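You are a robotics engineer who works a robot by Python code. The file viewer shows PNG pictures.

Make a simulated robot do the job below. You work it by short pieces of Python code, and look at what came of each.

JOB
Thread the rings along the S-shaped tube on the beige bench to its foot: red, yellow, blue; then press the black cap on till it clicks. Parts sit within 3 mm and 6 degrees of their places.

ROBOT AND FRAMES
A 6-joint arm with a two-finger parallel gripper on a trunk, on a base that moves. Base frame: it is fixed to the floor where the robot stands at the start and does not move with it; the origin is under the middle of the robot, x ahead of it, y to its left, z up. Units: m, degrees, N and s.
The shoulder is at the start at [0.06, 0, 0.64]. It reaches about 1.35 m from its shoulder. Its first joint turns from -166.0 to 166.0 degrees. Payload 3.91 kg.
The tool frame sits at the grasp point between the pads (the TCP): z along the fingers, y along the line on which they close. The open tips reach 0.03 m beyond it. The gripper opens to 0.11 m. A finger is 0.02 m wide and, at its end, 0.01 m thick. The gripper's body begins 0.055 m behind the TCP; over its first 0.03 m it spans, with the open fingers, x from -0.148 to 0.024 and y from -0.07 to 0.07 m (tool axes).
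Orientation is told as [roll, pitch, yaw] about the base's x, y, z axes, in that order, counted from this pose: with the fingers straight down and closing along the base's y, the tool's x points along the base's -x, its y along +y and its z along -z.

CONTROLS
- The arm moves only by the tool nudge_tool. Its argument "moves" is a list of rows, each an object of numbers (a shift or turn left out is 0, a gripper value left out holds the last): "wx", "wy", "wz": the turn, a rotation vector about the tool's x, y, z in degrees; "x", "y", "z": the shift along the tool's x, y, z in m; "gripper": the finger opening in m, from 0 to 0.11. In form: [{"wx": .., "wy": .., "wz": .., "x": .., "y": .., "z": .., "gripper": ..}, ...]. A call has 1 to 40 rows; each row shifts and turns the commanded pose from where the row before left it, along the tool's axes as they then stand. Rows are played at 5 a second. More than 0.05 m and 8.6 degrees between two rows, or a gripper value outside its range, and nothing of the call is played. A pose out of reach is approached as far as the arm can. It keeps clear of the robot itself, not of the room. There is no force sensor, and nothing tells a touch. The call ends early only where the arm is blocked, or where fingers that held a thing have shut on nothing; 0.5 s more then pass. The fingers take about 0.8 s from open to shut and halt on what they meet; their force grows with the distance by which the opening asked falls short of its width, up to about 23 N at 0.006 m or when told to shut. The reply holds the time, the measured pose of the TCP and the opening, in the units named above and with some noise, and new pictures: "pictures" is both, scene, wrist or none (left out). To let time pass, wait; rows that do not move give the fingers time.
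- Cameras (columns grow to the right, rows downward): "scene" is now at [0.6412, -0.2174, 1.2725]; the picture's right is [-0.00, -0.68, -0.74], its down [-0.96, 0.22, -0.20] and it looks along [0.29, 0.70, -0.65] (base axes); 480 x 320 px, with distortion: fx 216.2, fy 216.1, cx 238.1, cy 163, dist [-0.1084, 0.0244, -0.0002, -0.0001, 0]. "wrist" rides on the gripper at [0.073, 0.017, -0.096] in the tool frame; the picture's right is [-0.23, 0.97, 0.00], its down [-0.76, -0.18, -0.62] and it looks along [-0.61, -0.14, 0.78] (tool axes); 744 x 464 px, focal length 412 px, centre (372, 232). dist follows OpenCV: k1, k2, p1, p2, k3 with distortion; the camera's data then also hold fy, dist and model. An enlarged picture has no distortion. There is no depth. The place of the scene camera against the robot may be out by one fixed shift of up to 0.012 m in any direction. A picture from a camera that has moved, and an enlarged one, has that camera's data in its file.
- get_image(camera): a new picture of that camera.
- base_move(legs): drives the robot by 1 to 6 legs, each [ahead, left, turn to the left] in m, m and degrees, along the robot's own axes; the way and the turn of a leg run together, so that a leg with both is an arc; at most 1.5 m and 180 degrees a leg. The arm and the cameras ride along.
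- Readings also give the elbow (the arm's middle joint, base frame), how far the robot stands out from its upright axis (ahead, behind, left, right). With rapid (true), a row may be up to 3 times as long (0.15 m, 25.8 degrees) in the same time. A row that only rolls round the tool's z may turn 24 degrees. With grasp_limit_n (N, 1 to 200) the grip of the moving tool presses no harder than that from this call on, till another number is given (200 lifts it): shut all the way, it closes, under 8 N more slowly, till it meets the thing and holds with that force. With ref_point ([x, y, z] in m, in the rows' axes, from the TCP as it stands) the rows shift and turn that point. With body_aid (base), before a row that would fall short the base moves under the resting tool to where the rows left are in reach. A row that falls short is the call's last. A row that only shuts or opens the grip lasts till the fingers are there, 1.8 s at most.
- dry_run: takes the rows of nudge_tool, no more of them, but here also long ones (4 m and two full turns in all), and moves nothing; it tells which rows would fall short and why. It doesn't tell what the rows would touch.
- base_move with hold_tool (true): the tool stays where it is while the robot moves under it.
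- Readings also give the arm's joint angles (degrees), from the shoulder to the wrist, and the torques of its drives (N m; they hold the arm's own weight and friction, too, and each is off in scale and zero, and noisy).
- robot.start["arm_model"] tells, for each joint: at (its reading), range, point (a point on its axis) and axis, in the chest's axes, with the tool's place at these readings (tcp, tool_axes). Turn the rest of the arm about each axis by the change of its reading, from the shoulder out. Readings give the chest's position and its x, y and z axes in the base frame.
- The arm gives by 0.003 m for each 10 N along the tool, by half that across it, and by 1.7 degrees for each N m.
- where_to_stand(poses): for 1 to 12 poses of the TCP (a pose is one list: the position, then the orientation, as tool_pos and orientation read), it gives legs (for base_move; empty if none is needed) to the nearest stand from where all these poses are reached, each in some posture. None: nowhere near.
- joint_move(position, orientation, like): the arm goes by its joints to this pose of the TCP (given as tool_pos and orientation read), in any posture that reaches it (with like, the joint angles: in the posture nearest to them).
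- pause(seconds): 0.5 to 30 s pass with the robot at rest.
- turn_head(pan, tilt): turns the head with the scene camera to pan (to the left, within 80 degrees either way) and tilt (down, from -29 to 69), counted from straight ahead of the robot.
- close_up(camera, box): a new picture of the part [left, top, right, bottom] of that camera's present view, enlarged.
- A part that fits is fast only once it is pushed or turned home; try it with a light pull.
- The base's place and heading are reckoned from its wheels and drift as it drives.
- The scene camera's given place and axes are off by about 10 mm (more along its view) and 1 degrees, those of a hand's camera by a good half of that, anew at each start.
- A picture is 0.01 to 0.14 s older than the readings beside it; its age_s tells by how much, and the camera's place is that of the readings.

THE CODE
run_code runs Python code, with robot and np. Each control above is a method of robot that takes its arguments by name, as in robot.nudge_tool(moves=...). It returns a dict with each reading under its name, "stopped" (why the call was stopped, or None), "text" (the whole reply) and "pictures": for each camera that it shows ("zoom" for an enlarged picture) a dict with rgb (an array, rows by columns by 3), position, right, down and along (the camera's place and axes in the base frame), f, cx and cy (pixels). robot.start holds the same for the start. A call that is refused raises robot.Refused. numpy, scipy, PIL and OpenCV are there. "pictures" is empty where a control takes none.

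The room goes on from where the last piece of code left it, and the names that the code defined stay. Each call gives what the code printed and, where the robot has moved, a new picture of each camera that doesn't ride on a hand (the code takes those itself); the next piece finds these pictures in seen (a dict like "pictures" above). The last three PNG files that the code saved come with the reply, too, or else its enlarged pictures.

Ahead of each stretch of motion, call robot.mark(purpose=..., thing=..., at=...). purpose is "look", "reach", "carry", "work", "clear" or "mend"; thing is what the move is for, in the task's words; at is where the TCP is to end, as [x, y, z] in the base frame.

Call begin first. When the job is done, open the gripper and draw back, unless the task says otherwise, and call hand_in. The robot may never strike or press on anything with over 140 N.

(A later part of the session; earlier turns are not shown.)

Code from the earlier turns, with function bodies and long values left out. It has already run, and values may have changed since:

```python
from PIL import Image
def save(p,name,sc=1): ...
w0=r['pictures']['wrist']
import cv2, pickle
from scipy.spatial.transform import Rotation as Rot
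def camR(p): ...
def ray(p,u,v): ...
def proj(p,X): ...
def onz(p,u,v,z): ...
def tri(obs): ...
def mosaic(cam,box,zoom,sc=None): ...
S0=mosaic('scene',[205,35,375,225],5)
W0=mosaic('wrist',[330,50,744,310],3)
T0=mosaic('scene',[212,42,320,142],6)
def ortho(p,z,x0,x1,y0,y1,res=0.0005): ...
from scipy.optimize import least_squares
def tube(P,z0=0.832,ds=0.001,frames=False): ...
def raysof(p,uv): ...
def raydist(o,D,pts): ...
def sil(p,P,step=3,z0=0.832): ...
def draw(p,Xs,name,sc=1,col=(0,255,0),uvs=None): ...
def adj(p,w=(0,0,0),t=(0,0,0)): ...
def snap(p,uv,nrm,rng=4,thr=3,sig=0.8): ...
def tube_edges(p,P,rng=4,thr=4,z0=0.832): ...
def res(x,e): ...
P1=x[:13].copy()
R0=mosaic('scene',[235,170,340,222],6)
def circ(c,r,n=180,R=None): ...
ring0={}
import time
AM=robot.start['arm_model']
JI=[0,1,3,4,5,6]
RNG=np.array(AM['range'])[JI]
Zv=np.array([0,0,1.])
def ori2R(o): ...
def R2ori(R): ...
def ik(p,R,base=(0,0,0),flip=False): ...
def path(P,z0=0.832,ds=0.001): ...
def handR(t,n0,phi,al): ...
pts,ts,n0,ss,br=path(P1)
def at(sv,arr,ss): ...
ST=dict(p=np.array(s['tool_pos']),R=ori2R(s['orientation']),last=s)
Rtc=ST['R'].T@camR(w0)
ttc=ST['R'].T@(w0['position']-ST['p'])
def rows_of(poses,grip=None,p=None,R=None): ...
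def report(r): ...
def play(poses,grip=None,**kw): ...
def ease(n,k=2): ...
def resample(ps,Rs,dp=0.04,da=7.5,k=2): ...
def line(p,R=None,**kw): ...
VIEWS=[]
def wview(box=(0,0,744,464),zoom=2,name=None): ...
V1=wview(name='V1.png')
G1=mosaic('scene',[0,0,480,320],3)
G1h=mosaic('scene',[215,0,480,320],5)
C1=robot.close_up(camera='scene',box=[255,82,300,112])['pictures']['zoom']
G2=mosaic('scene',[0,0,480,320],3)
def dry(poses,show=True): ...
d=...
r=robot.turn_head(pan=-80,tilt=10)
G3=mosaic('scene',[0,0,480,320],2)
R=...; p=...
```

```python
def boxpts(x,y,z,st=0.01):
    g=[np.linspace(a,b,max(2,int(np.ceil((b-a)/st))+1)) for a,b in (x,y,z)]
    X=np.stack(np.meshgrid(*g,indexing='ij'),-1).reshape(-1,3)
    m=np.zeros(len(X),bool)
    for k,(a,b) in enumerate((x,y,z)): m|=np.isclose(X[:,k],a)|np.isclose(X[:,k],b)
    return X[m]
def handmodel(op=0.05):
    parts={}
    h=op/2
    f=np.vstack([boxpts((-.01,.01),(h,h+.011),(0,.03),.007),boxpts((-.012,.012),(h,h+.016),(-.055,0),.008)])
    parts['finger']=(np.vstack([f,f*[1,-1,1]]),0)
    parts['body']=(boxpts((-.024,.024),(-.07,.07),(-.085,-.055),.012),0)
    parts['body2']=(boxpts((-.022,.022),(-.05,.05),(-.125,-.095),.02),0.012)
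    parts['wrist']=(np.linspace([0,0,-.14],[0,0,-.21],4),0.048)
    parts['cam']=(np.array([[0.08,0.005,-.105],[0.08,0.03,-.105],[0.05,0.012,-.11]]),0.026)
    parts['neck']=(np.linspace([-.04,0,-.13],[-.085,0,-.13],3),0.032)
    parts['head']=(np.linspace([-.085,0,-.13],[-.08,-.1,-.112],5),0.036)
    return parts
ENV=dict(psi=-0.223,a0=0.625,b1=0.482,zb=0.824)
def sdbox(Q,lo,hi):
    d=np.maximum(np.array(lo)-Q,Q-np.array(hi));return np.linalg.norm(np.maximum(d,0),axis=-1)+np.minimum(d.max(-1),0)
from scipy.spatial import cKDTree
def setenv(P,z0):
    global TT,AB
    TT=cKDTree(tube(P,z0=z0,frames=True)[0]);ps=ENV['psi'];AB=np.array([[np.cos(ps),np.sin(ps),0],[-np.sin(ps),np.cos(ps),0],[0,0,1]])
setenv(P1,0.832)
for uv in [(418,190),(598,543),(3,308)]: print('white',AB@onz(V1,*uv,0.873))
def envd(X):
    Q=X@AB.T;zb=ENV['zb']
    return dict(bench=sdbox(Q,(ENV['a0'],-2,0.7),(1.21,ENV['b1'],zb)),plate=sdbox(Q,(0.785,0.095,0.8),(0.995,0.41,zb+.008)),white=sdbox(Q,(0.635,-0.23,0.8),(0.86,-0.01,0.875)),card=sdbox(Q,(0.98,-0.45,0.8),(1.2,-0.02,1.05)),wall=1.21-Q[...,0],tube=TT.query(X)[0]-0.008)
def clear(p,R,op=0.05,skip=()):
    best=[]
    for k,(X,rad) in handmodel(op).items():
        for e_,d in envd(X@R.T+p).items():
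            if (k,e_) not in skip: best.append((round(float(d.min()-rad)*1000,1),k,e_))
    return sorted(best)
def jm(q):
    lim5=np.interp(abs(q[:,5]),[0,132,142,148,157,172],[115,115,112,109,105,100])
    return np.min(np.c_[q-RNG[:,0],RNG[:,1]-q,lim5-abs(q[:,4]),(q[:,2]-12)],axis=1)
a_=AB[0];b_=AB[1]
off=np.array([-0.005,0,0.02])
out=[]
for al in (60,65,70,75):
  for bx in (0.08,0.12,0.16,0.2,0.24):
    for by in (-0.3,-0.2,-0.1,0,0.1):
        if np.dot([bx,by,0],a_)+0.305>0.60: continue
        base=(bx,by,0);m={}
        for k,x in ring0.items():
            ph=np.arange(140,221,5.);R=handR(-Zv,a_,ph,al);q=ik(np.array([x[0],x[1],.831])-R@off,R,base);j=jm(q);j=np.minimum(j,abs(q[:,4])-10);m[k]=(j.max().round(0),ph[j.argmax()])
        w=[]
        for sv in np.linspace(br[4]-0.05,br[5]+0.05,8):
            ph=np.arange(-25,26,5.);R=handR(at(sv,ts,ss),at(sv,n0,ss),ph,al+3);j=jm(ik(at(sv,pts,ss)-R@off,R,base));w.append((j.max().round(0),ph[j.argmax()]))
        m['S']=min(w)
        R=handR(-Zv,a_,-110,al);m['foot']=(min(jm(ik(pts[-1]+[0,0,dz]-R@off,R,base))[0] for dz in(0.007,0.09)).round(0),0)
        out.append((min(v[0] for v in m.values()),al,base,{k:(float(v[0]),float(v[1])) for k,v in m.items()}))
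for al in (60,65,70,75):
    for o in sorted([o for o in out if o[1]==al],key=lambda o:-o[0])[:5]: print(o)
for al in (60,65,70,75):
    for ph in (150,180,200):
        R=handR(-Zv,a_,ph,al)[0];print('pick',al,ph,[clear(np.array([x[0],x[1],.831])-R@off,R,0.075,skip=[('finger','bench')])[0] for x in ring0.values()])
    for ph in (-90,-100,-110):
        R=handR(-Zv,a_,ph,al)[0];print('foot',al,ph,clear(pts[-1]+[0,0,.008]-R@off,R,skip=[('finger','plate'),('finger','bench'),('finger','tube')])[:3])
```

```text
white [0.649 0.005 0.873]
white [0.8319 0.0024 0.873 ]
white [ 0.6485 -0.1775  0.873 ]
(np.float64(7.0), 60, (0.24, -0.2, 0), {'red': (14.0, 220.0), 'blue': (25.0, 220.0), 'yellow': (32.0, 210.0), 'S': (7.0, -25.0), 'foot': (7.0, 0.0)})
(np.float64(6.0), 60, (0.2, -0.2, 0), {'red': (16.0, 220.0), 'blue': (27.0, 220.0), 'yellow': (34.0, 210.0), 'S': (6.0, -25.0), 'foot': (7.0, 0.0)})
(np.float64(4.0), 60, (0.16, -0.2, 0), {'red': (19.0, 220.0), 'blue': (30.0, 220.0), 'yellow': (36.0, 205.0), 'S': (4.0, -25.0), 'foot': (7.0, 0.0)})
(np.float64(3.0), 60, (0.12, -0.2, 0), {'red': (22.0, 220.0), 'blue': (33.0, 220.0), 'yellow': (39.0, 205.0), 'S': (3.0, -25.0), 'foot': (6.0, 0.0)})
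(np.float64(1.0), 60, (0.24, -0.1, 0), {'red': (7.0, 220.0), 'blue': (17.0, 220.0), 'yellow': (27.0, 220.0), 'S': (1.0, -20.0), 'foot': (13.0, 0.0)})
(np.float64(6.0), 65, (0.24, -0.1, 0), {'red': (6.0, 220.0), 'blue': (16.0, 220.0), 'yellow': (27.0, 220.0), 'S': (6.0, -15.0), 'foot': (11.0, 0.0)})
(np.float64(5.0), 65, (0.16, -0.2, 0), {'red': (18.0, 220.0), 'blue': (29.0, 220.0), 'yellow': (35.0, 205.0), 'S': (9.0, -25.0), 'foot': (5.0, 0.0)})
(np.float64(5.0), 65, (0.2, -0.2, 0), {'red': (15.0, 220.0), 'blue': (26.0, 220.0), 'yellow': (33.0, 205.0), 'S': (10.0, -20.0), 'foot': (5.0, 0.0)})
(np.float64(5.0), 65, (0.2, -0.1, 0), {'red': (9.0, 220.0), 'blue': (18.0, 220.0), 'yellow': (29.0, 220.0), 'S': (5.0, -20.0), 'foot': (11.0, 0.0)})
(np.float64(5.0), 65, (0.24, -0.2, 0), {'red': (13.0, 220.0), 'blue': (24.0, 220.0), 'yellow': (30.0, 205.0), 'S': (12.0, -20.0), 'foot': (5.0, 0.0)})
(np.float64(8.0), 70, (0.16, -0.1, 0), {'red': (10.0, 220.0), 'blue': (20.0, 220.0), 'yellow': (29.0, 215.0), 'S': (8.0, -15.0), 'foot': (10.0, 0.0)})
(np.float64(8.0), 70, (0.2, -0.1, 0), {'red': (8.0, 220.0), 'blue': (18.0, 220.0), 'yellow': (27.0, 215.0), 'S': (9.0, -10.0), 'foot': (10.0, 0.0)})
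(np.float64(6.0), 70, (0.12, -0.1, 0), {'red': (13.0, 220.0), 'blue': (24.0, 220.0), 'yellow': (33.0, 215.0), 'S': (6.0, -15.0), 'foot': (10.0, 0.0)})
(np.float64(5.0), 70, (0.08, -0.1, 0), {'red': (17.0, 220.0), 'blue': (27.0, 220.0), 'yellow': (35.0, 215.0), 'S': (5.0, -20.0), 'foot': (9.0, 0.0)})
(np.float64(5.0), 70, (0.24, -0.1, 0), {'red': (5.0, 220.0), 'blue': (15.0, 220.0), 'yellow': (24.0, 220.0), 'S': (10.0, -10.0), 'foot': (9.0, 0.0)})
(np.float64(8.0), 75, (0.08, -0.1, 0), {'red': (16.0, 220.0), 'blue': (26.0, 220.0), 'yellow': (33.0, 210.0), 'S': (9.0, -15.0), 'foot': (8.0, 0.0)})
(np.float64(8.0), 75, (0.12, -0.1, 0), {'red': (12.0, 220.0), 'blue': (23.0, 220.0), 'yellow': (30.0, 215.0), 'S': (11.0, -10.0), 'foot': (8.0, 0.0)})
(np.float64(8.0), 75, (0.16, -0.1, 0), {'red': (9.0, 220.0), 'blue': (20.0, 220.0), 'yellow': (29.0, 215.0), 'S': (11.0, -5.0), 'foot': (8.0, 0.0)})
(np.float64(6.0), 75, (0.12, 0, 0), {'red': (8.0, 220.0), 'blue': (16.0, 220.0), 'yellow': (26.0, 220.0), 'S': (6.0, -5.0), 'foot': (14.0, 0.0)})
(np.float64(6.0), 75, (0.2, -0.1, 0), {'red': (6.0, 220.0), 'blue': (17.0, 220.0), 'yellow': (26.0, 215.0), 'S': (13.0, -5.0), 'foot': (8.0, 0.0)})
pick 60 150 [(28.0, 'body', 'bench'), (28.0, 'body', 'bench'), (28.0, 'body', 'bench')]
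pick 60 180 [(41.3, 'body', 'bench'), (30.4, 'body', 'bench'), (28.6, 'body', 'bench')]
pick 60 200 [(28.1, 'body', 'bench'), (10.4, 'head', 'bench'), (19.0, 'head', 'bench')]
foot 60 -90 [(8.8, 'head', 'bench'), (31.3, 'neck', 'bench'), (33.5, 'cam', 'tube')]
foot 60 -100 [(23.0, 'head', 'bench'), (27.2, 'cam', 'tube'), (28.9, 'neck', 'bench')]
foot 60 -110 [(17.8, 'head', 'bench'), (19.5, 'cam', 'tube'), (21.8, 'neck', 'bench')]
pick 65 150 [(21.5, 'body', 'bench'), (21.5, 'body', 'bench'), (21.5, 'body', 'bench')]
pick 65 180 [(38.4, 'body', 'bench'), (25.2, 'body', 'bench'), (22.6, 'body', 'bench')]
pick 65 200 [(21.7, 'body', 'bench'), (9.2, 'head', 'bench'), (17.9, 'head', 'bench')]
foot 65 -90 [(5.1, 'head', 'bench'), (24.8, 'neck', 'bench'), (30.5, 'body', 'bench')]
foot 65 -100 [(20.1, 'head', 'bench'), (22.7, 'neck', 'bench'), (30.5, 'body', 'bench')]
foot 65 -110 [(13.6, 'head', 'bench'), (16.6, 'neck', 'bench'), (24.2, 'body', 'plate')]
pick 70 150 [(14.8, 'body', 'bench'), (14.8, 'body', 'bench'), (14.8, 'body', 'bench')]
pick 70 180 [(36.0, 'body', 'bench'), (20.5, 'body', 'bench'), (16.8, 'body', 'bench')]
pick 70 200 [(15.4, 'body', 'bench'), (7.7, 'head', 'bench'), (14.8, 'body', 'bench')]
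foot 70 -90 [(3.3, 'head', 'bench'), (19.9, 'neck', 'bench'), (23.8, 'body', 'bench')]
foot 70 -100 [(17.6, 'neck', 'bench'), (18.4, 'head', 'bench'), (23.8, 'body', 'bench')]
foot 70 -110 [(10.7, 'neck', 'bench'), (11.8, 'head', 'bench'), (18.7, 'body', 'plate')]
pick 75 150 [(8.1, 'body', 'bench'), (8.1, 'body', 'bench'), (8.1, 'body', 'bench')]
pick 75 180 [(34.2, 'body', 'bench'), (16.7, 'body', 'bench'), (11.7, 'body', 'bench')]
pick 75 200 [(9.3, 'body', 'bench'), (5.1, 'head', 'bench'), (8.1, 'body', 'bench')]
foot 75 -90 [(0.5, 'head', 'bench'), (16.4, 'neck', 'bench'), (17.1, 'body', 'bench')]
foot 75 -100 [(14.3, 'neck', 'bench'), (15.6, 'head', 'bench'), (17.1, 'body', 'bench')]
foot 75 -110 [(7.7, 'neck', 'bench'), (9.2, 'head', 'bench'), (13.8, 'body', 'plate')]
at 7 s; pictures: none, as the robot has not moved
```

```python
def envd(X):
    Q=X@AB.T;zb=ENV['zb']
    return dict(bench=sdbox(Q,(ENV['a0'],-2,0.7),(1.21,ENV['b1'],zb)),plate=sdbox(Q,(0.785,0.095,0.8),(0.995,0.41,zb+.008)),white=sdbox(Q,(0.64,-0.19,0.8),(0.84,0.01,0.877)),card=sdbox(Q,(0.98,-0.45,0.8),(1.2,0.02,1.05)),wall=1.21-Q[...,0],tube=TT.query(X)[0]-0.008)
al=67
for base in [(0,0,0),(0.15,0,0),(0.18,0,0),(0.15,-0.05,0),(0.18,-0.05,0)]:
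    print(base)
    for k,x in ring0.items():
        if (k=='red')!=(base[0]==0): continue
        for ph in (120,130,140,150,160):
            R=handR(-Zv,a_,ph,al);p=np.array([x[0],x[1],.831])-R[0]@off;print('  ',k,ph,ik(p,R,base).round(0),ik(p+[0,0,.1],R,base).round(0),clear(p,R[0],0.075,skip=[('finger','bench')])[:2])
    if base[0]==0: continue
    for sv in np.linspace(br[4]-0.04,br[5]+0.04,7):
        ph=np.array([-15,-10,-5,0,5.]);R=handR(at(sv,ts,ss),at(sv,n0,ss),ph,al+5);q=ik(at(sv,pts,ss)-R@off,R,base);print('   S',round(sv,3),jm(q).round(0),q[3].round(0))
```

```text
122.  79.  58.  71.]] [(-14.4, 'body2', 'white'), (2.0, 'wrist', 'white')]
   red 130 [[ 15.  -2. 131.  94.  47.  57.]] [[ 15.  -7. 124.  83.  48.  73.]] [(4.7, 'body2', 'white'), (13.8, 'body', 'white')]
   red 140 [[ 12.  -4. 134. 104.  37.  55.]] [[ 12. -10. 127.  87.  36.  75.]] [(18.8, 'body', 'bench'), (18.8, 'body', 'white')]
   red 150 [[  9.  -6. 136. 119.  27.  47.]] [[  9. -12. 129.  94.  24.  75.]] [(18.8, 'body', 'bench'), (34.0, 'body2', 'bench')]
   red 160 [[  4.  -7. 137. 146.  19.  28.]] [[  4. -13. 130. 107.  11.  68.]] [(19.2, 'body', 'bench'), (45.4, 'body2', 'bench')]
(0.15, 0, 0)
   blue 120 [[  8. -12. 140.  92.  49.  58.]] [[  8. -17. 133.  81.  50.  75.]] [(-14.1, 'head', 'bench'), (-10.4, 'neck', 'bench')]
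   blue 130 [[  4. -15. 143. 101.  38.  57.]] [[  4. -20. 135.  84.  37.  79.]] [(10.1, 'head', 'bench'), (10.4, 'neck', 'bench')]
   blue 140 [[ -1. -17. 144. 116.  27.  51.]] [[ -1. -22. 136.  87.  24.  82.]] [(18.8, 'body', 'bench'), (24.3, 'body2', 'bench')]
   blue 150 [[ -7. -18. 145. 145.  17.  29.]] [[ -7. -24. 137.  92.   9.  84.]] [(18.8, 'body', 'bench'), (25.5, 'body2', 'bench')]
   blue 160 [[ -13.  -18.  145. -157.   15.  -20.]] [[-13. -24. 137. -94.   6. -84.]] [(18.8, 'body', 'bench'), (32.5, 'body2', 'bench')]
   yellow 120 [[ -8.  -8. 137. 104.  37.  55.]] [[ -8. -14. 130.  87.  35.  76.]] [(-20.3, 'head', 'bench'), (-16.3, 'neck', 'bench')]
   yellow 130 [[-13. -10. 139. 120.  26.  47.]] [[-13. -16. 132.  92.  22.  77.]] [(3.9, 'head', 'bench'), (4.5, 'neck', 'bench')]
   yellow 140 [[-18. -11. 140. 150.  18.  25.]] [[-18. -17. 133. 106.   9.  71.]] [(18.8, 'body', 'bench'), (23.5, 'neck', 'bench')]
   yellow 150 [[ -23.  -11.  140. -160.   16.  -16.]] [[ -23.  -17.  133. -115.    6.  -62.]] [(18.8, 'body', 'bench'), (24.5, 'body2', 'bench')]
   yellow 160 [[ -28.  -11.  139. -125.   24.  -44.]] [[-28. -16. 132. -94.  19. -77.]] [(18.8, 'body', 'bench'), (29.3, 'body2', 'bench')]
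   S 0.279 [28. 25. 22. 18. 14.] [   2.   21.   74.   14.   97. -130.]
   S 0.299 [14. 13. 11.  9.  7.] [   0.   22.   73.   10.  100. -147.]
   S 0.319 [ 2.  2.  1.  1. -0.] [  -2.   21.   74.    5.  102. -164.]
   S 0.338 [1. 2. 2. 1. 0.] [  -3.   19.   77.    5.  101. -164.]
   S 0.358 [2. 4. 3. 2. 2.] [  -3.   17.   80.    5.  100. -163.]
   S 0.378 [17. 16. 15. 13. 11.] [  -2.   14.   84.   10.   97. -146.]
   S 0.397 [33. 30. 27. 23. 19.] [  -2.   11.   88.   14.   92. -127.]
(0.18, 0, 0)
   blue 120 [[  8. -15. 143.  91.  49.  59.]] [[  8. -21. 135.  80.  50.  76.]] [(-14.1, 'head', 'bench'), (-10.4, 'neck', 'bench')]
   blue 130 [[  4. -18. 145. 100.  38.  59.]] [[  4. -24. 137.  82.  38.  81.]] [(10.1, 'head', 'bench'), (10.4, 'neck', 'bench')]
   blue 140 [[ -1. -20. 147. 114.  26.  53.]] [[ -1. -26. 139.  84.  24.  86.]] [(18.8, 'body', 'bench'), (24.3, 'body2', 'bench')]
   blue 150 [[ -8. -22. 148. 145.  15.  30.]] [[ -8. -27. 139.  83.   9.  94.]] [(18.8, 'body', 'bench'), (25.5, 'body2', 'bench')]
   blue 160 [[ -15.  -22.  148. -151.   14.  -26.]] [[-15. -27. 139. -81.   7. -96.]] [(18.8, 'body', 'bench'), (32.5, 'body2', 'bench')]
   yellow 120 [[ -9. -11. 140. 104.  36.  55.]] [[ -9. -17. 133.  86.  35.  78.]] [(-20.3, 'head', 'bench'), (-16.3, 'neck', 'bench')]
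   yellow 130 [[-14. -13. 142. 121.  25.  47.]] [[-14. -19. 134.  91.  22.  79.]] [(3.9, 'head', 'bench'), (4.5, 'neck', 'bench')]
   yellow 140 [[-19. -14. 142. 153.  17.  23.]] [[-19. -20. 135. 103.   8.  74.]] [(18.8, 'body', 'bench'), (23.5, 'neck', 'bench')]
   yellow 150 [[ -25.  -14.  142. -154.   16.  -22.]] [[ -25.  -20.  135. -103.    7.  -74.]] [(18.8, 'body', 'bench'), (24.5, 'body2', 'bench')]
   yellow 160 [[ -31.  -13.  142. -121.   25.  -47.]] [[-31. -19. 134. -91.  21. -79.]] [(18.8, 'body', 'bench'), (29.3, 'body2', 'bench')]
   S 0.279 [29. 26. 23. 20. 16.] [   2.   18.   78.   14.   95. -130.]
   S 0.299 [15. 14. 12. 11.  9.] [   0.   18.   78.   10.   99. -147.]
   S 0.319 [1. 3. 2. 2. 1.] [  -2.   18.   79.    5.  101. -164.]
   S 0.338 [1. 3. 3. 2. 2.] [  -3.   16.   82.    5.  100. -164.]
   S 0.358 [1. 4. 4. 4. 3.] [  -3.   14.   84.    5.   99. -163.]
   S 0.378 [18. 17. 16. 14. 12.] [  -2.   11.   88.   10.   96. -146.]
   S 0.397 [34. 31. 28. 24. 20.] [  -2.    8.   92.   14.   91. -128.]
(0.15, -0.05, 0)
   blue 120 [[ -0. -12. 141.  97.  43.  57.]] [[ -0. -18. 133.  83.  43.  77.]] [(-14.1, 'head', 'bench'), (-10.4, 'neck', 'bench')]
   blue 130 [[ -4. -15. 143. 109.  32.  54.]] [[ -4. -20. 135.  87.  30.  80.]] [(10.1, 'head', 'bench'), (10.4, 'neck', 'bench')]
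   blue 140 [[-10. -16. 144. 129.  21.  42.]] [[-10. -22. 136.  91.  16.  82.]] [(18.8, 'body', 'bench'), (24.3, 'body2', 'bench')]
   blue 150 [[-16. -17. 144. 174.  14.   5.]] [[-16. -23. 137. 125.   2.  54.]] [(18.8, 'body', 'bench'), (25.5, 'body2', 'bench')]
   blue 160 [[ -22.  -16.  144. -135.   19.  -37.]] [[-22. -22. 136. -92.  13. -82.]] [(18.8, 'body', 'bench'), (32.5, 'body2', 'bench')]
   yellow 120 [[-15.  -7. 136. 111.  32.  52.]] [[-15. -13. 129.  90.  29.  76.]] [(-20.3, 'head', 'bench'), (-16.3, 'neck', 'bench')]
   yellow 130 [[-20.  -9. 138. 132.  22.  39.]] [[-20. -14. 131.  98.  16.  75.]] [(3.9, 'head', 'bench'), (4.5, 'neck', 'bench')]
   yellow 140 [[-25.  -9. 138. 171.  16.   7.]] [[-25. -15. 131. 142.   4.  37.]] [(18.8, 'body', 'bench'), (23.5, 'neck', 'bench')]
   yellow 150 [[ -30.   -9.  138. -143.   19.  -31.]] [[ -30.  -15.  131. -103.   12.  -71.]] [(18.8, 'body', 'bench'), (24.5, 'body2', 'bench')]
   yellow 160 [[ -34.   -8.  137. -117.   28.  -49.]] [[-34. -13. 130. -92.  25. -76.]] [(18.8, 'body', 'bench'), (29.3, 'body2', 'bench')]
   S 0.279 [31. 28. 23. 19. 15.] [  -1.   21.   74.   14.   96. -127.]
   S 0.299 [17. 15. 14. 12.  9.] [  -4.   22.   73.   11.  100. -143.]
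   S 0.319 [4. 4. 3. 2. 1.] [  -6.   21.   74.    6.  102. -160.]
   S 0.338 [5. 4. 4. 3. 2.] [  -6.   19.   77.    6.  101. -161.]
   S 0.358 [5. 6. 5. 4. 3.] [  -7.   17.   80.    6.  100. -160.]
   S 0.378 [21. 19. 18. 16. 13.] [  -6.   14.   84.   11.   96. -142.]
   S 0.397 [36. 32. 28. 24. 20.] [  -6.   11.   88.   15.   91. -124.]
(0.18, -0.05, 0)
   blue 120 [[ -0. -15. 143.  96.  43.  58.]] [[ -0. -21. 135.  82.  43.  78.]] [(-14.1, 'head', 'bench'), (-10.4, 'neck', 'bench')]
   blue 130 [[ -5. -18. 145. 108.  31.  56.]] [[ -5. -24. 137.  85.  30.  82.]] [(10.1, 'head', 'bench'), (10.4, 'neck', 'bench')]
   blue 140 [[-11. -20. 146. 129.  20.  43.]] [[-11. -25. 138.  87.  15.  87.]] [(18.8, 'body', 'bench'), (24.3, 'body2', 'bench')]
   blue 150 [[ -17.  -20.  147. -180.   13.   -0.]] [[ -17.  -26.  139.   -1.    0. -179.]] [(18.8, 'body', 'bench'), (25.5, 'body2', 'bench')]
   blue 160 [[ -24.  -20.  146. -129.   20.  -43.]] [[-24. -25. 138. -87.  15. -87.]] [(18.8, 'body', 'bench'), (32.5, 'body2', 'bench')]
   yellow 120 [[-16. -10. 139. 112.  31.  52.]] [[-16. -16. 132.  89.  28.  78.]] [(-20.3, 'head', 'bench'), (-16.3, 'neck', 'bench')]
   yellow 130 [[-21. -12. 140. 134.  21.  38.]] [[-21. -17. 133.  97.  15.  77.]] [(3.9, 'head', 'bench'), (4.5, 'neck', 'bench')]
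   yellow 140 [[-26. -12. 141. 177.  16.   2.]] [[-26. -18. 133. 165.   3.  15.]] [(18.8, 'body', 'bench'), (23.5, 'neck', 'bench')]
   yellow 150 [[ -32.  -12.  140. -137.   20.  -35.]] [[-32. -17. 133. -98.  14. -76.]] [(18.8, 'body', 'bench'), (24.5, 'body2', 'bench')]
   yellow 160 [[ -37.  -10.  139. -113.   30.  -51.]] [[-37. -16. 132. -90.  27. -78.]] [(18.8, 'body', 'bench'), (29.3, 'body2', 'bench')]
   S 0.279 [32. 29. 25. 20. 16.] [  -1.   18.   78.   14.   95. -127.]
   S 0.299 [18. 16. 15. 13. 11.] [  -4.   19.   78.   11.   98. -143.]
   S 0.319 [5. 5. 4. 3. 2.] [  -6.   18.   78.    6.  101. -160.]
   S 0.338 [4. 6. 5. 4. 3.] [  -7.   16.   81.    6.  100. -161.]
   S 0.358 [5. 7. 6. 5. 4.] [  -7.   14.   84.    6.   99. -160.]
   S 0.378 [21. 20. 18. 17. 14.] [  -6.   11.   87.   11.   95. -142.]
   S 0.397 [37. 33. 29. 25. 21.] [  -6.    8.   91.   15.   90. -124.]
at 7 s; pictures: none, as the robot has not moved
```

```python
BASE=[0,0,0]
def fk(q,base=None):
    base=BASE if base is None else base
    q=np.radians(q);th=np.radians(base[2]);az=th-q[0]
    sh=np.array([base[0]+0.062*np.cos(th),base[1]+0.062*np.sin(th),0.639])
    er=np.array([np.cos(az),np.sin(az),0]);ey=np.array([-np.sin(az),np.cos(az),0])
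    d=lambda a: er*np.sin(a)+Zv*np.cos(a)
    W=sh+0.5945*d(q[1]+np.radians(4.3))+0.549*d(q[1]+q[2]-np.radians(4.85))
    fz=d(q[1]+q[2]);R=np.c_[np.cross(ey,fz),ey,fz]@Rot.from_euler('ZYZ',q[3:]).as_matrix()
    return W+0.205*R[:,2],R
ST['p']=np.array([0.659,-0.0194,1.0725])
def wcam(p,R):
    C=R@Rtc;return dict(position=p+R@ttc,right=C[:,0],down=C[:,1],along=C[:,2],f=411.9,cx=372,cy=232)
def show(poses,op=0.05,st=1,skip=(),look=None):
    for i,(p,R) in enumerate(poses):
        if i%st==0 or i==len(poses)-1:
            q=ik(p,R,BASE);print(i,p.round(3),q[0].round(0),'jm',jm(q)[0].round(0),clear(p,R,op,skip)[:2],'' if look is None else proj(wcam(p,R),look).round(0).tolist())
AL=70;off=np.array([-0.008,0,0.021])
Rg=handR(-Zv,a_,145,AL)[0];cr=np.array([*ring0['red'][:2],0.831]);pg=cr-Rg@off
pre=pg+np.array([0,0,0.05])-0.02*Rg[:,2]
q0=ik(ST['p'],ST['R'])[0];q1=ik(pre,Rg)[0]
u=np.linspace(0,1,41)
Rs=[fk(q0+(q1-q0)*t)[1] for t in u]
ps=[ST['p']+(pre-ST['p'])*np.array([t,t,t**1.6]) for t in u]
P_=resample(ps,Rs);show(P_,0.11,look=np.array([cr,pts[0],[.8676,.132,.83]]))
dry(P_);
```

```text
0 [ 0.659 -0.019  1.072] [ 3.  0. 90.  2. 89. 14.] jm 26.0 [(152.4, 'head', 'tube'), (156.4, 'neck', 'tube')] [[394.0, 53.0], [462.0, 384.0], [612.0, 155.0]]
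1 [ 0.659 -0.019  1.071] [ 4.  0. 90.  6. 88. 15.] jm 27.0 [(152.3, 'head', 'tube'), (155.1, 'finger', 'tube')] [[374.0, 59.0], [468.0, 383.0], [594.0, 145.0]]
2 [ 0.658 -0.019  1.067] [ 6. -1. 92. 12. 87. 16.] jm 28.0 [(151.4, 'head', 'tube'), (152.3, 'finger', 'tube')] [[346.0, 72.0], [481.0, 382.0], [571.0, 133.0]]
3 [ 0.658 -0.019  1.062] [ 8. -1. 93. 18. 85. 18.] jm 30.0 [(148.8, 'finger', 'tube'), (150.1, 'finger', 'white')] [[323.0, 87.0], [498.0, 382.0], [550.0, 123.0]]
4 [ 0.657 -0.019  1.057] [10. -2. 95. 23. 83. 20.] jm 32.0 [(143.5, 'finger', 'white'), (144.6, 'finger', 'tube')] [[304.0, 105.0], [519.0, 380.0], [531.0, 115.0]]
5 [ 0.657 -0.019  1.051] [11. -2. 97. 29. 81. 22.] jm 34.0 [(138.3, 'finger', 'white'), (139.4, 'finger', 'tube')] [[289.0, 125.0], [543.0, 375.0], [515.0, 108.0]]
6 [ 0.657 -0.019  1.044] [ 13.  -3. 100.  34.  79.  25.] jm 36.0 [(133.1, 'finger', 'tube'), (134.8, 'finger', 'white')] [[279.0, 145.0], [570.0, 367.0], [501.0, 102.0]]
7 [ 0.656 -0.018  1.037] [ 14.  -3. 102.  39.  77.  27.] jm 38.0 [(126.4, 'finger', 'tube'), (133.0, 'finger', 'white')] [[272.0, 166.0], [600.0, 354.0], [489.0, 97.0]]
8 [ 0.656 -0.018  1.029] [ 15.  -4. 104.  44.  74.  29.] jm 41.0 [(113.4, 'head', 'white'), (119.6, 'finger', 'tube')] [[270.0, 187.0], [632.0, 336.0], [478.0, 92.0]]
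9 [ 0.656 -0.018  1.021] [ 16.  -5. 107.  48.  72.  32.] jm 40.0 [(95.1, 'head', 'white'), (113.0, 'finger', 'tube')] [[272.0, 206.0], [666.0, 311.0], [468.0, 87.0]]
10 [ 0.656 -0.018  1.013] [ 17.  -5. 110.  53.  69.  34.] jm 37.0 [(80.9, 'head', 'white'), (107.2, 'finger', 'tube')] [[277.0, 224.0], [700.0, 280.0], [458.0, 81.0]]
11 [ 0.655 -0.018  1.004] [ 17.  -6. 112.  58.  67.  37.] jm 35.0 [(72.2, 'head', 'white'), (102.6, 'finger', 'tube')] [[285.0, 240.0], [734.0, 240.0], [449.0, 75.0]]
12 [ 0.655 -0.018  0.995] [ 18.  -6. 115.  62.  64.  39.] jm 32.0 [(69.5, 'head', 'white'), (99.0, 'finger', 'tube')] [[295.0, 253.0], [766.0, 192.0], [440.0, 68.0]]
13 [ 0.655 -0.018  0.986] [ 18.  -7. 117.  66.  61.  42.] jm 30.0 [(65.9, 'head', 'white'), (86.1, 'neck', 'white')] [[307.0, 264.0], [796.0, 133.0], [430.0, 61.0]]
14 [ 0.654 -0.018  0.976] [ 18.  -8. 120.  71.  58.  44.] jm 27.0 [(61.0, 'head', 'white'), (70.0, 'neck', 'white')] [[321.0, 271.0], [821.0, 64.0], [419.0, 54.0]]
15 [ 0.654 -0.017  0.966] [ 18.  -8. 122.  75.  55.  47.] jm 25.0 [(54.6, 'head', 'white'), (58.6, 'neck', 'white')] [[335.0, 276.0], [839.0, -18.0], [407.0, 46.0]]
16 [ 0.654 -0.017  0.956] [ 17.  -9. 124.  80.  52.  49.] jm 23.0 [(49.2, 'head', 'white'), (53.2, 'neck', 'white')] [[349.0, 277.0], [849.0, -112.0], [393.0, 38.0]]
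17 [ 0.653 -0.017  0.946] [ 17.  -9. 126.  84.  48.  52.] jm 21.0 [(50.2, 'head', 'white'), (54.2, 'neck', 'white')] [[362.0, 275.0], [847.0, -220.0], [378.0, 31.0]]
18 [ 0.653 -0.017  0.935] [ 16. -10. 128.  89.  45.  54.] jm 19.0 [(56.5, 'head', 'white'), (60.5, 'neck', 'white')] [[374.0, 270.0], [829.0, -342.0], [361.0, 24.0]]
19 [ 0.653 -0.017  0.925] [ 15. -10. 130.  93.  41.  56.] jm 17.0 [(62.3, 'body', 'white'), (65.9, 'body2', 'white')] [[384.0, 262.0], [791.0, -480.0], [341.0, 19.0]]
20 [ 0.653 -0.017  0.914] [ 14. -10. 132.  99.  37.  58.] jm 15.0 [(46.7, 'body', 'white'), (57.8, 'body2', 'white')] [[392.0, 252.0], [728.0, -633.0], [319.0, 15.0]]
21 [ 0.652 -0.017  0.906] [ 13. -10. 133. 102.  35.  60.] jm 14.0 [(38.3, 'body', 'white'), (47.8, 'finger', 'white')] [[395.0, 244.0], [668.0, -742.0], [304.0, 14.0]]
22 [ 0.652 -0.017  0.903] [ 12. -10. 133. 104.  33.  60.] jm 14.0 [(35.3, 'body', 'white'), (43.5, 'finger', 'white')] [[396.0, 239.0], [631.0, -799.0], [296.0, 14.0]]
every row is in reach
at 7 s; pictures: scene
```

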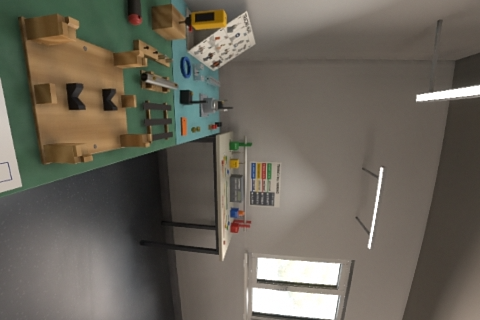

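```python
robot.mark(purpose='reach',thing='red ring',at=pg.tolist())
r=play(resample(ps[:18],Rs[:18]),0.078)
V2=wview(zoom=3,name='V2.png')
```

```text
t 9.5 stopped None pos [ 0.6555 -0.0209  1.0287] ori [39.2, 18.5, -47.9] grip 0.0776
   err mm [-0.6 -2.6 -0.6] deg [-0.03  0.15  0.09] q [15.2, -4.1, 0.0, 104.5, 43.6, 74.5, 29.1] tau [-0.52, -19.18, 1.19, -19.43, 0.64, -0.32, 0.25]
at 10 s; pictures: scene
```

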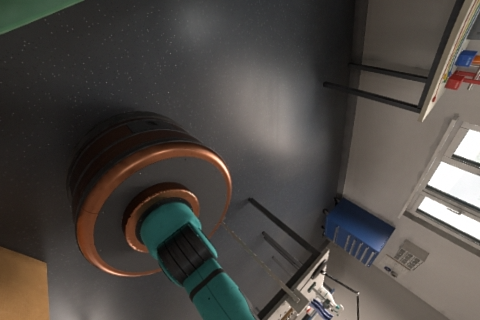

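```python
def save(p,name,sc=1):
    im=Image.fromarray(np.asarray(p['rgb'] if isinstance(p,dict) else p).astype(np.uint8))
    sc=min(sc,1488/im.width,1250/im.height)
    if sc!=1: im=im.resize((int(im.width*sc),int(im.height*sc)),Image.LANCZOS)
    im.save(name)
save(V2,'V2.png')
def fkm(rd):
    T=np.eye(4)
    for j in JI:
        ax=np.array(AM['axis'][j]);ax/=np.linalg.norm(ax);Rj=Rot.from_rotvec(ax*np.radians(rd['joint angles'][j]-AM['at'][j])).as_matrix();pt=np.array(AM['point'][j])
        M=np.eye(4);M[:3,:3]=Rj;M[:3,3]=pt-Rj@pt;T=T@M
    C=np.array(rd['chest axes']).T
    return np.array(rd['chest position'])+C@(T[:3,:3]@AM['tcp']+T[:3,3]),C@T[:3,:3]@np.array(AM['tool_axes']).T
def cmp(v):
    rd=v['rd'];R=ori2R(rd['orientation']);p=np.array(rd['tool_pos']);pf,Rf=fkm(rd)
    print(rd['time_s'],'cmd-read',((v['cmd'][0]-p)*1e3).round(1),'fk-read',((pf-p)*1e3).round(1),Rot.from_matrix(Rf@R.T).as_rotvec(degrees=True).round(2),'cam-read',((v['position']-R@[0.0725,0.0172,-0.0957]-p)*1e3).round(1),Rot.from_matrix(camR(v)@Rtc.T@R.T).as_rotvec(degrees=True).round(2),rd['chest position'],rd['chest axes'][2],rd['robot x, y, heading'])
for v in VIEWS: cmp(v)
sc_=seen['scene'];R=ori2R(r['orientation']);print(R.T@(sc_['position']-r['tool_pos']))
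```

```text
0.0 cmd-read [0. 0. 0.] fk-read [-2.6  2.9  1.8] [-0.1  -0.1   0.01] cam-read [0.7 0.5 0.3] [ 0. -0. -0.] [0.0615, 0.0015, 0.6393] [0.0023, -0.0009, 1.0] [-0.0002, 0.0007, -0.1]
3.6 cmd-read [ 0.9 -0.7 -2.5] fk-read [-3.2  1.1  2.3] [-0.05 -0.23  0.11] cam-read [-0.6 -0.  -0.6] [-0.03 -0.13  0.08] [0.0619, 0.0002, 0.6396] [0.003, -0.0001, 1.0] [-0.0002, 0.0007, -0.1]
9.5 cmd-read [0.6 2.6 0.6] fk-read [-1.3  1.4  2. ] [-0.06 -0.1  -0.06] cam-read [0.6 1.5 0.3] [ 0.05  0.07 -0.04] [0.0617, -0.0001, 0.6396] [0.0026, -0.0004, 1.0] [-0.0002, 0.0007, -0.1]
[-0.0889 -0.1167 -0.109 ]
at 10 s; pictures: V2.png
```

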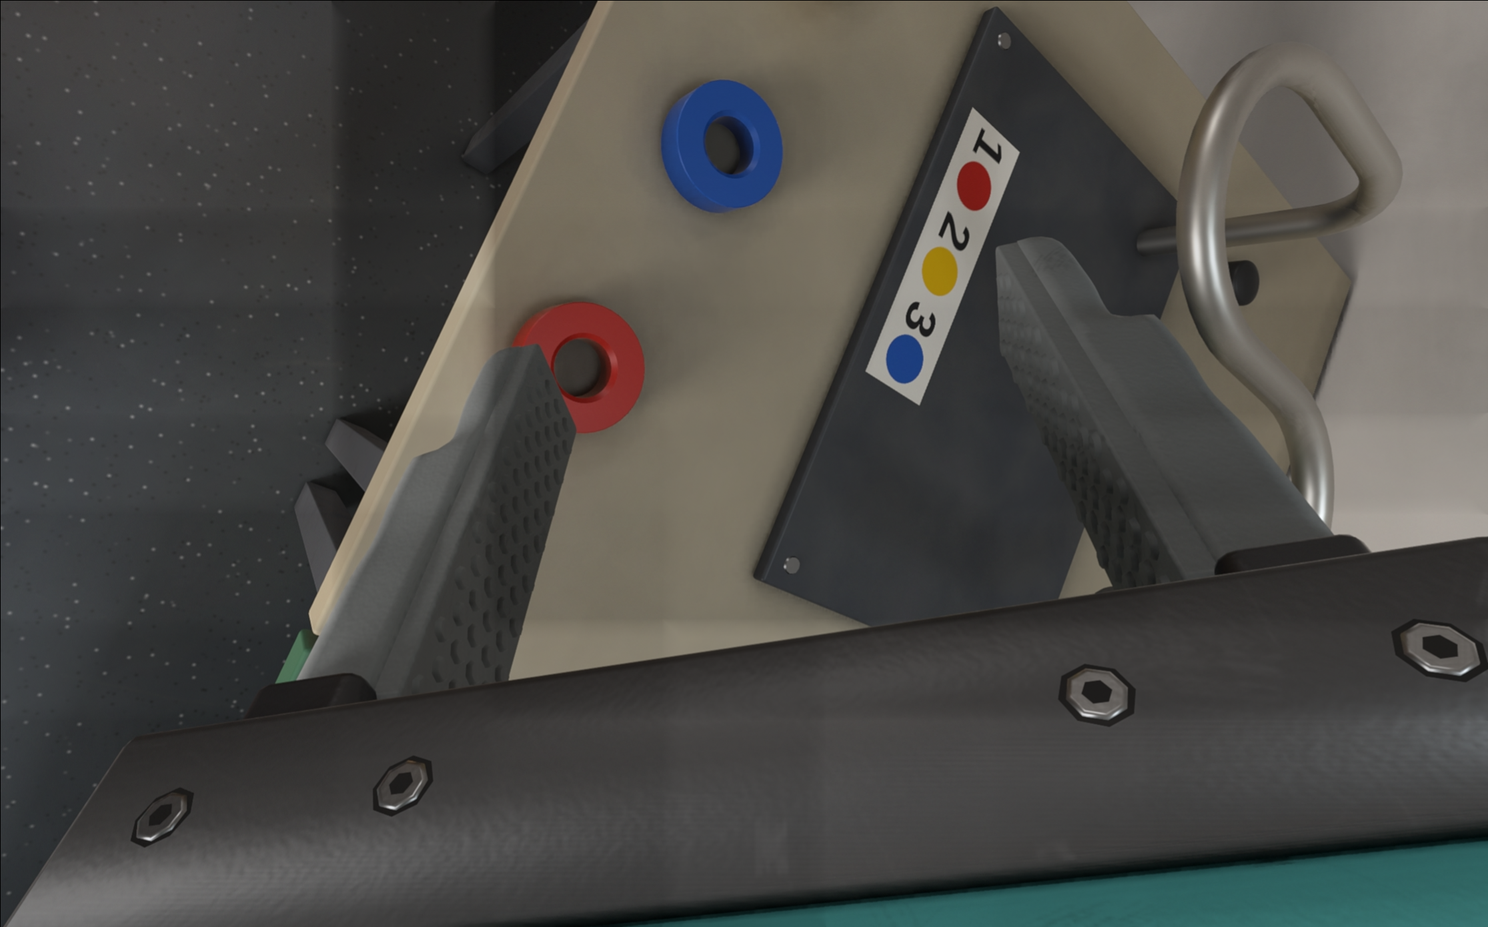

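```python
TW0=np.array([0.0725,0.0172,-0.0957])
def toolpose(v):
    # best guess of the tool pose for a wrist view: mean of the reading and of the picture's camera pose
    rd=v['rd'];R1=ori2R(rd['orientation']);p1=np.array(rd['tool_pos']);R2=camR(v)@Rtc.T;p2=v['position']-R2@TW0
    return (p1+p2)/2,Rot.from_matrix([R1,R2]).mean().as_matrix()
STN={i:toolpose(v) for i,v in enumerate(VIEWS)}
def mount(c,st): p,R=STN[st];return R.T@(c['position']-p),R.T@camR(c)
m0,m1=mount(S0,0),mount(G1,1)
MNT={'w':(TW0,Rtc),'s1':((m0[0]+m1[0])/2,Rot.from_matrix([m0[1],m1[1]]).mean().as_matrix()),'s2':mount(G2,1)}
IM={'S0':(S0,0,'s1'),'T0':(T0,0,'s1'),'R0':(R0,0,'s1'),'W0':(W0,0,'w'),'V1':(V1,1,'w'),'G1':(G1,1,'s1'),'G1h':(G1h,1,'s1'),'C1':(C1,1,'s1'),'G2':(G2,1,'s2'),'V2':(V2,2,'w')}
k2=V2['rgb'].shape[1]/1488
PT={'V1':dict(red=(845,121),blue=(1130,91),sNR=(818,398),sNL=(1437,262),db=(1051,374),lNR=(1016,349),lFR=(1021,412),lNL=(1339,279)),
'V2':{k:((u+.5)*k2-.5,(v+.5)*k2-.5) for k,(u,v) in dict(blue=(729,145),red=(584,368),sNR=(793,565),sNL=(1005,40),dr=(974,185),dy=(940,271),db=(904,358),lNL=(973,108),lFL=(1019,152),lNR=(866,371),lFR=(919,405)).items()},
'S0':dict(red=(558,849),blue=(362,782),yellow=(210,752),sNL=(215,586),sNR=(675,560),sFR=(708,183),dr=(306,554),dy=(373,548),db=(449,542),lNL=(262,587),lFL=(270,527),lNR=(473,577),lFR=(480,504)),
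'G1':dict(dr=(938,603),dy=(1038,594),db=(1167,583),lNL=(887,642),lNR=(1233,629),lFR=(1202,531),sNL=(826,641),yellow=(877,851)),
'W0':dict(red=(937,190),blue=(1189,230),sFR=(645,718),dr=(1176,481)),'G2':dict(red=(521,187),blue=(210,143))}
X={}
for k in set(sum([list(d) for d in PT.values()],[])): X[k]=tri([(IM[n][0],*d[k]) for n,d in PT.items() if k in d])[0]
X.update(cw=np.zeros(7),cs=np.zeros(7),cs2=np.zeros(6));X.update({('st',i):np.zeros(6) for i in STN})
def RV(w): return Rot.from_rotvec(w).as_matrix()
def camtool(X,m):
    t,C=MNT[m];e_=X['cw'] if m=='w' else X['cs']
    t=t+C@e_[:3];C=C@RV(e_[3:6])
    if m=='s2': t=t+X['cs2'][:3];C=C@RV(X['cs2'][3:])
    return t,C,1+e_[6]
def stpose(X,st):
    p,R=STN[st];d=X[('st',st)];return p+d[:3],RV(d[3:])@R
def mkcam(im,p,R,X,m='w'):
    t,C,kf=camtool(X,m);C=R@C
    return dict(position=p+R@t,right=C[:,0],down=C[:,1],along=C[:,2],f=im['f']*kf,cx=im['cx'],cy=im['cy'],rgb=im['rgb'])
def camof(X,n):
    im,st,m=IM[n];return mkcam(im,*stpose(X,st),X,m)
d2r=np.pi/180
def priors(X):
    o=[X['cw']/np.r_[[.004]*3,[.5*d2r]*3,.003],X['cs']/np.r_[[.008]*3,[.8*d2r]*3,.004],X['cs2']/np.r_[[.001]*3,[.15*d2r]*3]]
    for i in STN: o.append(X[('st',i)]/np.r_[[.0006]*3,[.07*d2r]*3])
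    return o
def solve(X,fun,keys=None,**kw):
    keys=list(X) if keys is None else keys;sz=np.cumsum([0]+[len(X[k]) for k in keys])
    def un(x):
        Y=dict(X);Y.update({k:x[sz[i]:sz[i+1]] for i,k in enumerate(keys)});return Y
    f=least_squares(lambda x:np.concatenate([np.ravel(a) for a in fun(un(x))]),np.concatenate([X[k] for k in keys]),x_scale=0.001,**kw)
    sd=np.sqrt(np.diag(np.linalg.pinv(f.jac.T@f.jac)))
    return un(f.x),{k:sd[sz[i]:sz[i+1]] for i,k in enumerate(keys)},f
def f_pts(X):
    o=[]
    for n,d in PT.items(): o.append((proj(camof(X,n),np.array([X[k] for k in d]))-np.array(list(d.values())))/1.0)
    return o+priors(X)+[(np.array([X[k][2] for k in('dy','db','lNL','lFL','lNR','lFR')])-X['dr'][2])/1e-4,(np.array([X['sNL'][2],X['sFR'][2]])-X['sNR'][2])/2e-4,(np.array([X['blue'][2],X['yellow'][2]])-X['red'][2])/5e-4]
X,SD,f=solve(X,f_pts);print(np.std(f.fun))
for k in X: print(k,X[k],SD[k])
```

```text
0.4612768978265276
blue [0.7429 0.1079 0.8136] [0.0014 0.0014 0.0018]
lNR [0.8416 0.0328 0.811 ] [0.0015 0.0011 0.0018]
dy [0.8758 0.0929 0.811 ] [0.0016 0.0012 0.0018]
sFR [ 1.0007 -0.1075  0.8115] [0.0019 0.001  0.0018]
yellow [0.7748 0.2217 0.8139] [0.0016 0.0018 0.0018]
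sNL [0.8866 0.2181 0.8115] [0.0018 0.0016 0.0018]
sNR [ 0.822  -0.0667  0.8115] [0.0014 0.001  0.0018]
db [0.8644 0.0445 0.8109] [0.0015 0.0011 0.0018]
lFR [0.8803 0.0241 0.811 ] [0.0016 0.0011 0.0018]
dr [0.8866 0.1418 0.811 ] [0.0016 0.0013 0.0018]
lFL [0.9133 0.1691 0.811 ] [0.0018 0.0014 0.0018]
lNL [0.8752 0.1778 0.811 ] [0.0017 0.0014 0.0018]
red [0.6999 0.0013 0.8136] [0.0013 0.0012 0.0018]
cw [-0.004  -0.001  -0.0013 -0.0015 -0.0028 -0.0018  0.0007] [0.0012 0.0013 0.0018 0.0023 0.0022 0.0026 0.0027]
cs [ 0.0049 -0.0114  0.0102 -0.0029  0.0165 -0.0032 -0.0015] [0.0014 0.0016 0.0014 0.003  0.0025 0.0025 0.0033]
cs2 [ 0.     -0.0003 -0.0007 -0.     -0.0006  0.0001] [0.0009 0.0009 0.0009 0.0025 0.0025 0.0024]
('st', 0) [ 0.0001  0.0001 -0.0001 -0.0004  0.0003 -0.0001] [0.0006 0.0006 0.0006 0.0011 0.0011 0.0011]
('st', 1) [ 0.0002  0.0001 -0.     -0.0002 -0.0002  0.0002] [0.0005 0.0006 0.0005 0.0011 0.0011 0.001 ]
('st', 2) [-0.0003 -0.0002  0.0001  0.0002 -0.0001 -0.0003] [0.0005 0.0006 0.0006 0.0011 0.0012 0.0011]
at 10 s; pictures: none, as the robot has not moved
```

```python
cT=camof(X,'T0')
ft=onz(cT,292.5,364,0.811);tp=onz(cT,393,378.5,1.011);print(ft,tp)
Y={k:X[k] for k in X if k in('cw','cs','cs2') or isinstance(k,tuple)}
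Y['tube']=np.r_[tp[:2],0.945,P1[3],P1[4:]*1.028]
Y['rdim']=np.array([0.026,0.012,0.0148,0.799])   # Ro, Ri, h, bench z
for k in('red','blue','yellow'): Y[k]=X[k][:2].copy()
Y['label']=np.r_[(X['lNR'][:2]+X['lFL'][:2])/2,0.811,-0.227,0.0197,0.0745]
Y['dots']=np.r_[X['dr'][:2],X['dy'][:2],X['db'][:2],0.0128]
def labelpts(L):
    a=np.array([np.cos(L[3]),np.sin(L[3]),0]);b=np.array([-a[1],a[0],0])
    return np.array([L[:3]+i*L[4]*a+j*L[5]*b for i,j in[(-1,-1),(-1,1),(1,1),(1,-1),(-1,-1)]])
def rad_res(cam,uv,c,R,r,zs,mode):
    # signed pixel distance of rays from circles (radius r[i] at height zs[i]) about centre c, axes R
    o,D=raysof(cam,uv);o=(o-c)@R;D=D@R;out=[]
    o2,Du=raysof(cam,uv+[1,0]);o2,Dv=raysof(cam,uv+[0,1]);Du=Du@R;Dv=Dv@R
    for rr_,z in zip(r,zs):
        g=lambda D:np.linalg.norm((o+D*((z-o[2])/D[:,2])[:,None])[:,:2],axis=1)
        g0=g(D);out.append((g0-rr_)/np.hypot(g(Du)-g0,g(Dv)-g0))
    return np.min(out,0) if mode=='min' else np.max(out,0)
CH=0.002;FI=0.0005;I3=np.eye(3)
def ring_res(cam,uv,kind,c,R,dim):
    Ro,Ri,h=dim[:3]
    if kind=='out': return rad_res(cam,uv,c,R,[Ro-FI,Ro,Ro,Ro-FI],[h/2,h/2-FI,-h/2+FI,-h/2],'min')
    return rad_res(cam,uv,c,R,[Ri+CH,Ri,Ri,Ri+CH],[h/2,h/2-CH,-h/2+CH,-h/2],'max')
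def colmap(rgb,k):
    a=rgb.astype(np.float32);a=cv2.GaussianBlur(a,(0,0),0.8);R_,G_,B_=a[...,0],a[...,1],a[...,2];S=a.sum(-1)+12
    return {'red':(R_-G_)/S-0.17,'blue':(B_-R_)/S-0.1,'yellow':(G_-B_)/S-0.19}[k]
def ring_edges(cam,k,c,R,dim,tol=6,n=50,rng=2.5):
    m=colmap(cam['rgb'],k);mask=cv2.morphologyEx((m>0).astype(np.uint8),cv2.MORPH_OPEN,np.ones((3,3),np.uint8))
    cs_=[q[:,0] for q in cv2.findContours(mask,cv2.RETR_LIST,cv2.CHAIN_APPROX_NONE)[0] if len(q)>30]
    out={}
    if not cs_ or (c-cam['position'])@cam['along']<0.02: return out
    uv=np.vstack(cs_).astype(float)
    for kind in('out','in'):
        r0=ring_res(cam,uv,kind,c,R,dim);q=uv[abs(r0)<tol]
        if len(q)<20: continue
        q=q[::max(1,len(q)//n)];r0=ring_res(cam,q,kind,c,R,dim)
        nr=np.c_[ring_res(cam,q+[1,0],kind,c,R,dim)-r0,ring_res(cam,q+[0,1],kind,c,R,dim)-r0];nr/=np.linalg.norm(nr,axis=1)[:,None]
        q=snap(cam,q,nr,rng,2)[0]
        if len(q)>8: out[kind]=q
    return out
def rc(X,k): return np.r_[X[k],X['rdim'][3]+X['rdim'][2]/2]
def tube_res(cam,uv,P,z0):
    T_=tube(P,z0)[::2];o,D=raysof(cam,uv);Q=T_-o;dep=D@Q.T;j=((Q*Q).sum(1)[None]-dep**2).argmin(1)
    J=np.clip(j[:,None]+np.arange(-1,2),0,len(T_)-1);Qj=Q[J];E=Qj-(Qj*D[:,None]).sum(-1)[...,None]*D[:,None]
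    A=E[:,:-1];B=E[:,1:]-A;t=np.clip(-(A*B).sum(-1)/np.maximum((B*B).sum(-1),1e-14),0,1)
    return (np.linalg.norm(A+t[...,None]*B,axis=-1).min(1)-P[12])/(Q[j]@cam['along'])*cam['f']
def obs_res(X,cam,key,uv):
    if key[0]=='ring': return ring_res(cam,uv,key[2],rc(X,key[1]),I3,X['rdim'])
    if key[0]=='dot': i=key[1];return rad_res(cam,uv,np.r_[X['dots'][2*i:2*i+2],X['label'][2]],I3,[X['dots'][6]],[0],'min')
    if key[0]=='label':
        L=labelpts(X['label'])[key[1]:key[1]+2]-cam['position'];n=np.cross(*L)@camR(cam)
        return (n[0]*(uv[:,0]-cam['cx'])+n[1]*(uv[:,1]-cam['cy'])+n[2]*cam['f'])/np.hypot(n[0],n[1])
    if key[0]=='tube': return tube_res(cam,uv,X['tube'],X['label'][2])
    if key[0]=='tiptop': P=X['tube'];return rad_res(cam,uv,np.array([P[0],P[1],P[2]+P[4]]),I3,[P[12]-0.0006,P[12],P[12]],[0,-0.0006,-0.006],'min')
    if key[0]=='cap': c=X['cap'];return rad_res(cam,uv,np.r_[c[:2],X['rdim'][3]],I3,[c[2]-.002,c[2]-.0006]+[c[2]]*6,[c[3],c[3]-.0006]+list(np.linspace(c[3]-.002,0,6)),'min')
def handmask(n,X):
    im,st,m=IM[n];h,w=im['rgb'].shape[:2];M=(im['rgb'].sum(-1)==0).astype(np.uint8)
    if m=='w':
        cam=mkcam(im,np.zeros(3),I3,X);op=VIEWS[st]['rd']['grip_width']/2
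        for sg in(1,-1):
            for bx in[((-.011,.011),(op,op+.011),(0.0,.031)),((-.012,.012),(op,op+.018),(-.06,.012))]:
                cv2.fillConvexPoly(M,cv2.convexHull(proj(cam,boxpts(*bx,1)*[1,sg,1]).astype(np.int32)),1)
        cv2.fillConvexPoly(M,cv2.convexHull(proj(cam,boxpts((-.024,.024),(-.07,.07),(-.085,-.052),1)).astype(np.int32)),1)
    k=int(im['f']/80)|1;return cv2.dilate(M,np.ones((k,k),np.uint8))
def extract(n,X,tolm=1.0,rings=('red','blue','yellow'),what=('ring','dot','label','tube'),held=None):
    cam=camof(X,n);M=handmask(n,X);h,w=M.shape;O={};tol=tolm*cam['f']/200
    if held: k=int(cam['f']/60)|1;M|=cv2.dilate(cv2.morphologyEx((colmap(cam['rgb'],held)>0).astype(np.uint8),cv2.MORPH_OPEN,np.ones((3*k,3*k),np.uint8)),np.ones((k,k),np.uint8))
    def curve(Xs,thr=6):
        if (((Xs-cam['position'])@cam['along'])<0.02).any(): return np.zeros((0,2))
        uv=proj(cam,Xs);t=np.gradient(uv,axis=0);t/=np.linalg.norm(t,axis=1)[:,None]+1e-9
        return snap(cam,uv,np.c_[-t[:,1],t[:,0]],tol,thr)[0]
    if 'ring' in what:
        for k in rings:
            for kind,q in ring_edges(cam,k,rc(X,k),I3,X['rdim'],tol).items(): O[('ring',k,kind)]=q
    if 'dot' in what:
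        for i in range(3): O[('dot',i)]=curve(circ(np.r_[X['dots'][2*i:2*i+2],X['label'][2]],X['dots'][6],24))
    if 'label' in what:
        L=labelpts(X['label'])
        for i in range(4): O[('label',i)]=curve(np.linspace(L[i],L[i+1],26 if i%2==0 else 10)[1:-1],12)
    if 'tube' in what:
        c,l,r_,_=sil(cam,X['tube'],7,X['label'][2]);O[('tube',)]=np.vstack([curve(l,4),curve(r_,4)])
    for k in list(O):
        q=O[k];q=q[M[np.clip(q[:,1].round().astype(int),0,h-1),np.clip(q[:,0].round().astype(int),0,w-1)]==0] if len(q) else q
        if len(q)<4: del O[k]
        else: O[k]=q
    return O
def rob(r): return np.sign(r)*np.sqrt(np.log1p(r*r))
def f_all(X):
    o=[]
    for n,O in OBS.items():
        cam=camof(X,n);sg=max(0.6,cam['f']/1500)
        for k,uv in O.items(): o.append(0.7*rob(obs_res(X,cam,k,uv)/sg))
    return o+priors(X)
def stats(X):
    for n,O in OBS.items():
        cam=camof(X,n);g={}
        for k,uv in O.items(): g.setdefault(k[0]+(k[2] if k[0]=='ring' else ''),[]).append(obs_res(X,cam,k,uv))
        print(n,{k:(len(np.concatenate(v)),round(float(np.median(abs(np.concatenate(v)))),2)) for k,v in g.items()})
t0=time.time()
for tm in(1.0,0.6):
    OBS={n:extract(n,Y,tm) for n in('S0','G1h','V2')}
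    OBS.update({n:extract(n,Y,tm,what=('ring','dot','label')) for n in('W0','V1','G2')})
    Y,SD,f=solve(Y,f_all,max_nfev=15)
stats(Y);print(time.time()-t0)
for k in Y: print(k,Y[k],SD[k])
def overlay(n,X,name,sc=1):
    cam=camof(X,n);c,l,r_,_=sil(cam,X['tube'],3,X['label'][2]);d=X['rdim']
    return draw(cam,[l,r_]+[circ(rc(X,k)+[0,0,d[2]/2],d[0],40) for k in('red','blue','yellow')],name,sc,uvs=np.vstack(list(OBS[n].values())) if OBS.get(n) else None)
overlay('V2',Y,'o1.png');overlay('G1h',Y,'o2.png');
```

```text
[1.035 0.158 0.811] [ 0.8458 -0.0428  1.011 ]
code19:44: RuntimeWarning: invalid value encountered in sqrt
  sd=np.sqrt(np.diag(np.linalg.pinv(f.jac.T@f.jac)))
S0 {'ringout': (162, 0.19), 'ringin': (197, 0.22), 'dot': (75, 0.13), 'label': (64, 0.15)}
G1h {'ringout': (86, 0.19), 'ringin': (111, 0.16), 'dot': (75, 0.14), 'label': (56, 0.15)}
V2 {'ringout': (101, 0.2), 'ringin': (80, 0.26), 'dot': (75, 0.18), 'label': (64, 0.22)}
W0 {'ringout': (93, 0.3), 'ringin': (107, 0.37)}
V1 {'ringout': (159, 0.19), 'ringin': (167, 0.21), 'dot': (25, 0.32), 'label': (20, 0.29)}
G2 {'ringout': (106, 0.19), 'ringin': (112, 0.17)}
24.88538360595703
cw [-0.0043 -0.0021 -0.0003 -0.0021 -0.0034 -0.0027 -0.0006] [0.0008 0.0009 0.0015 0.0014 0.0013 0.0017 0.002 ]
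cs [ 0.0071 -0.0115  0.0113 -0.0043  0.0159 -0.0014 -0.0043] [0.001  0.001  0.001  0.0016 0.0011 0.0016 0.0014]
cs2 [-0.0002 -0.0009 -0.0033  0.0003 -0.0012 -0.0005] [0.0008 0.0008 0.0007 0.0023 0.002  0.0015]
('st', 0) [ 0.0002  0.0008  0.0003 -0.0003  0.0006  0.0001] [0.0005 0.0005 0.0005 0.001  0.001  0.0008]
('st', 1) [ 0.0002  0.0004 -0.0003 -0.0002 -0.0002  0.0007] [0.0005 0.0005 0.0005 0.0009 0.001  0.0008]
('st', 2) [-0.0004 -0.0012 -0.      0.0001  0.0004 -0.0005] [0.0005 0.0005 0.0005 0.001  0.0011 0.0009]
tube [  -3.2909    1.6202   18.7876 -125.4218  -37.8659   10.5954   54.0096  153.7395   14.5581   67.3836  -40.626    32.8568  134.0624] [nan nan nan  0. nan  0.  0. nan nan  0.  0. nan  0.]
rdim [0.0258 0.0119 0.016  0.7995] [0.0001 0.     0.0001 0.0014]
red [0.6986 0.0008] [0.0011 0.0009]
blue [0.742  0.1075] [0.0012 0.001 ]
yellow [0.774  0.2205] [0.0013 0.0012]
label [ 0.8767  0.1007  0.8099 -0.2239  0.02    0.0745] [0.0013 0.001  0.0014 0.0021 0.0001 0.0002]
dots [0.8859 0.1409 0.8749 0.0925 0.8639 0.0442 0.0123] [0.0013 0.0011 0.0013 0.001  0.0012 0.0009 0.    ]
at 10 s; pictures: o1.png, o2.png
```

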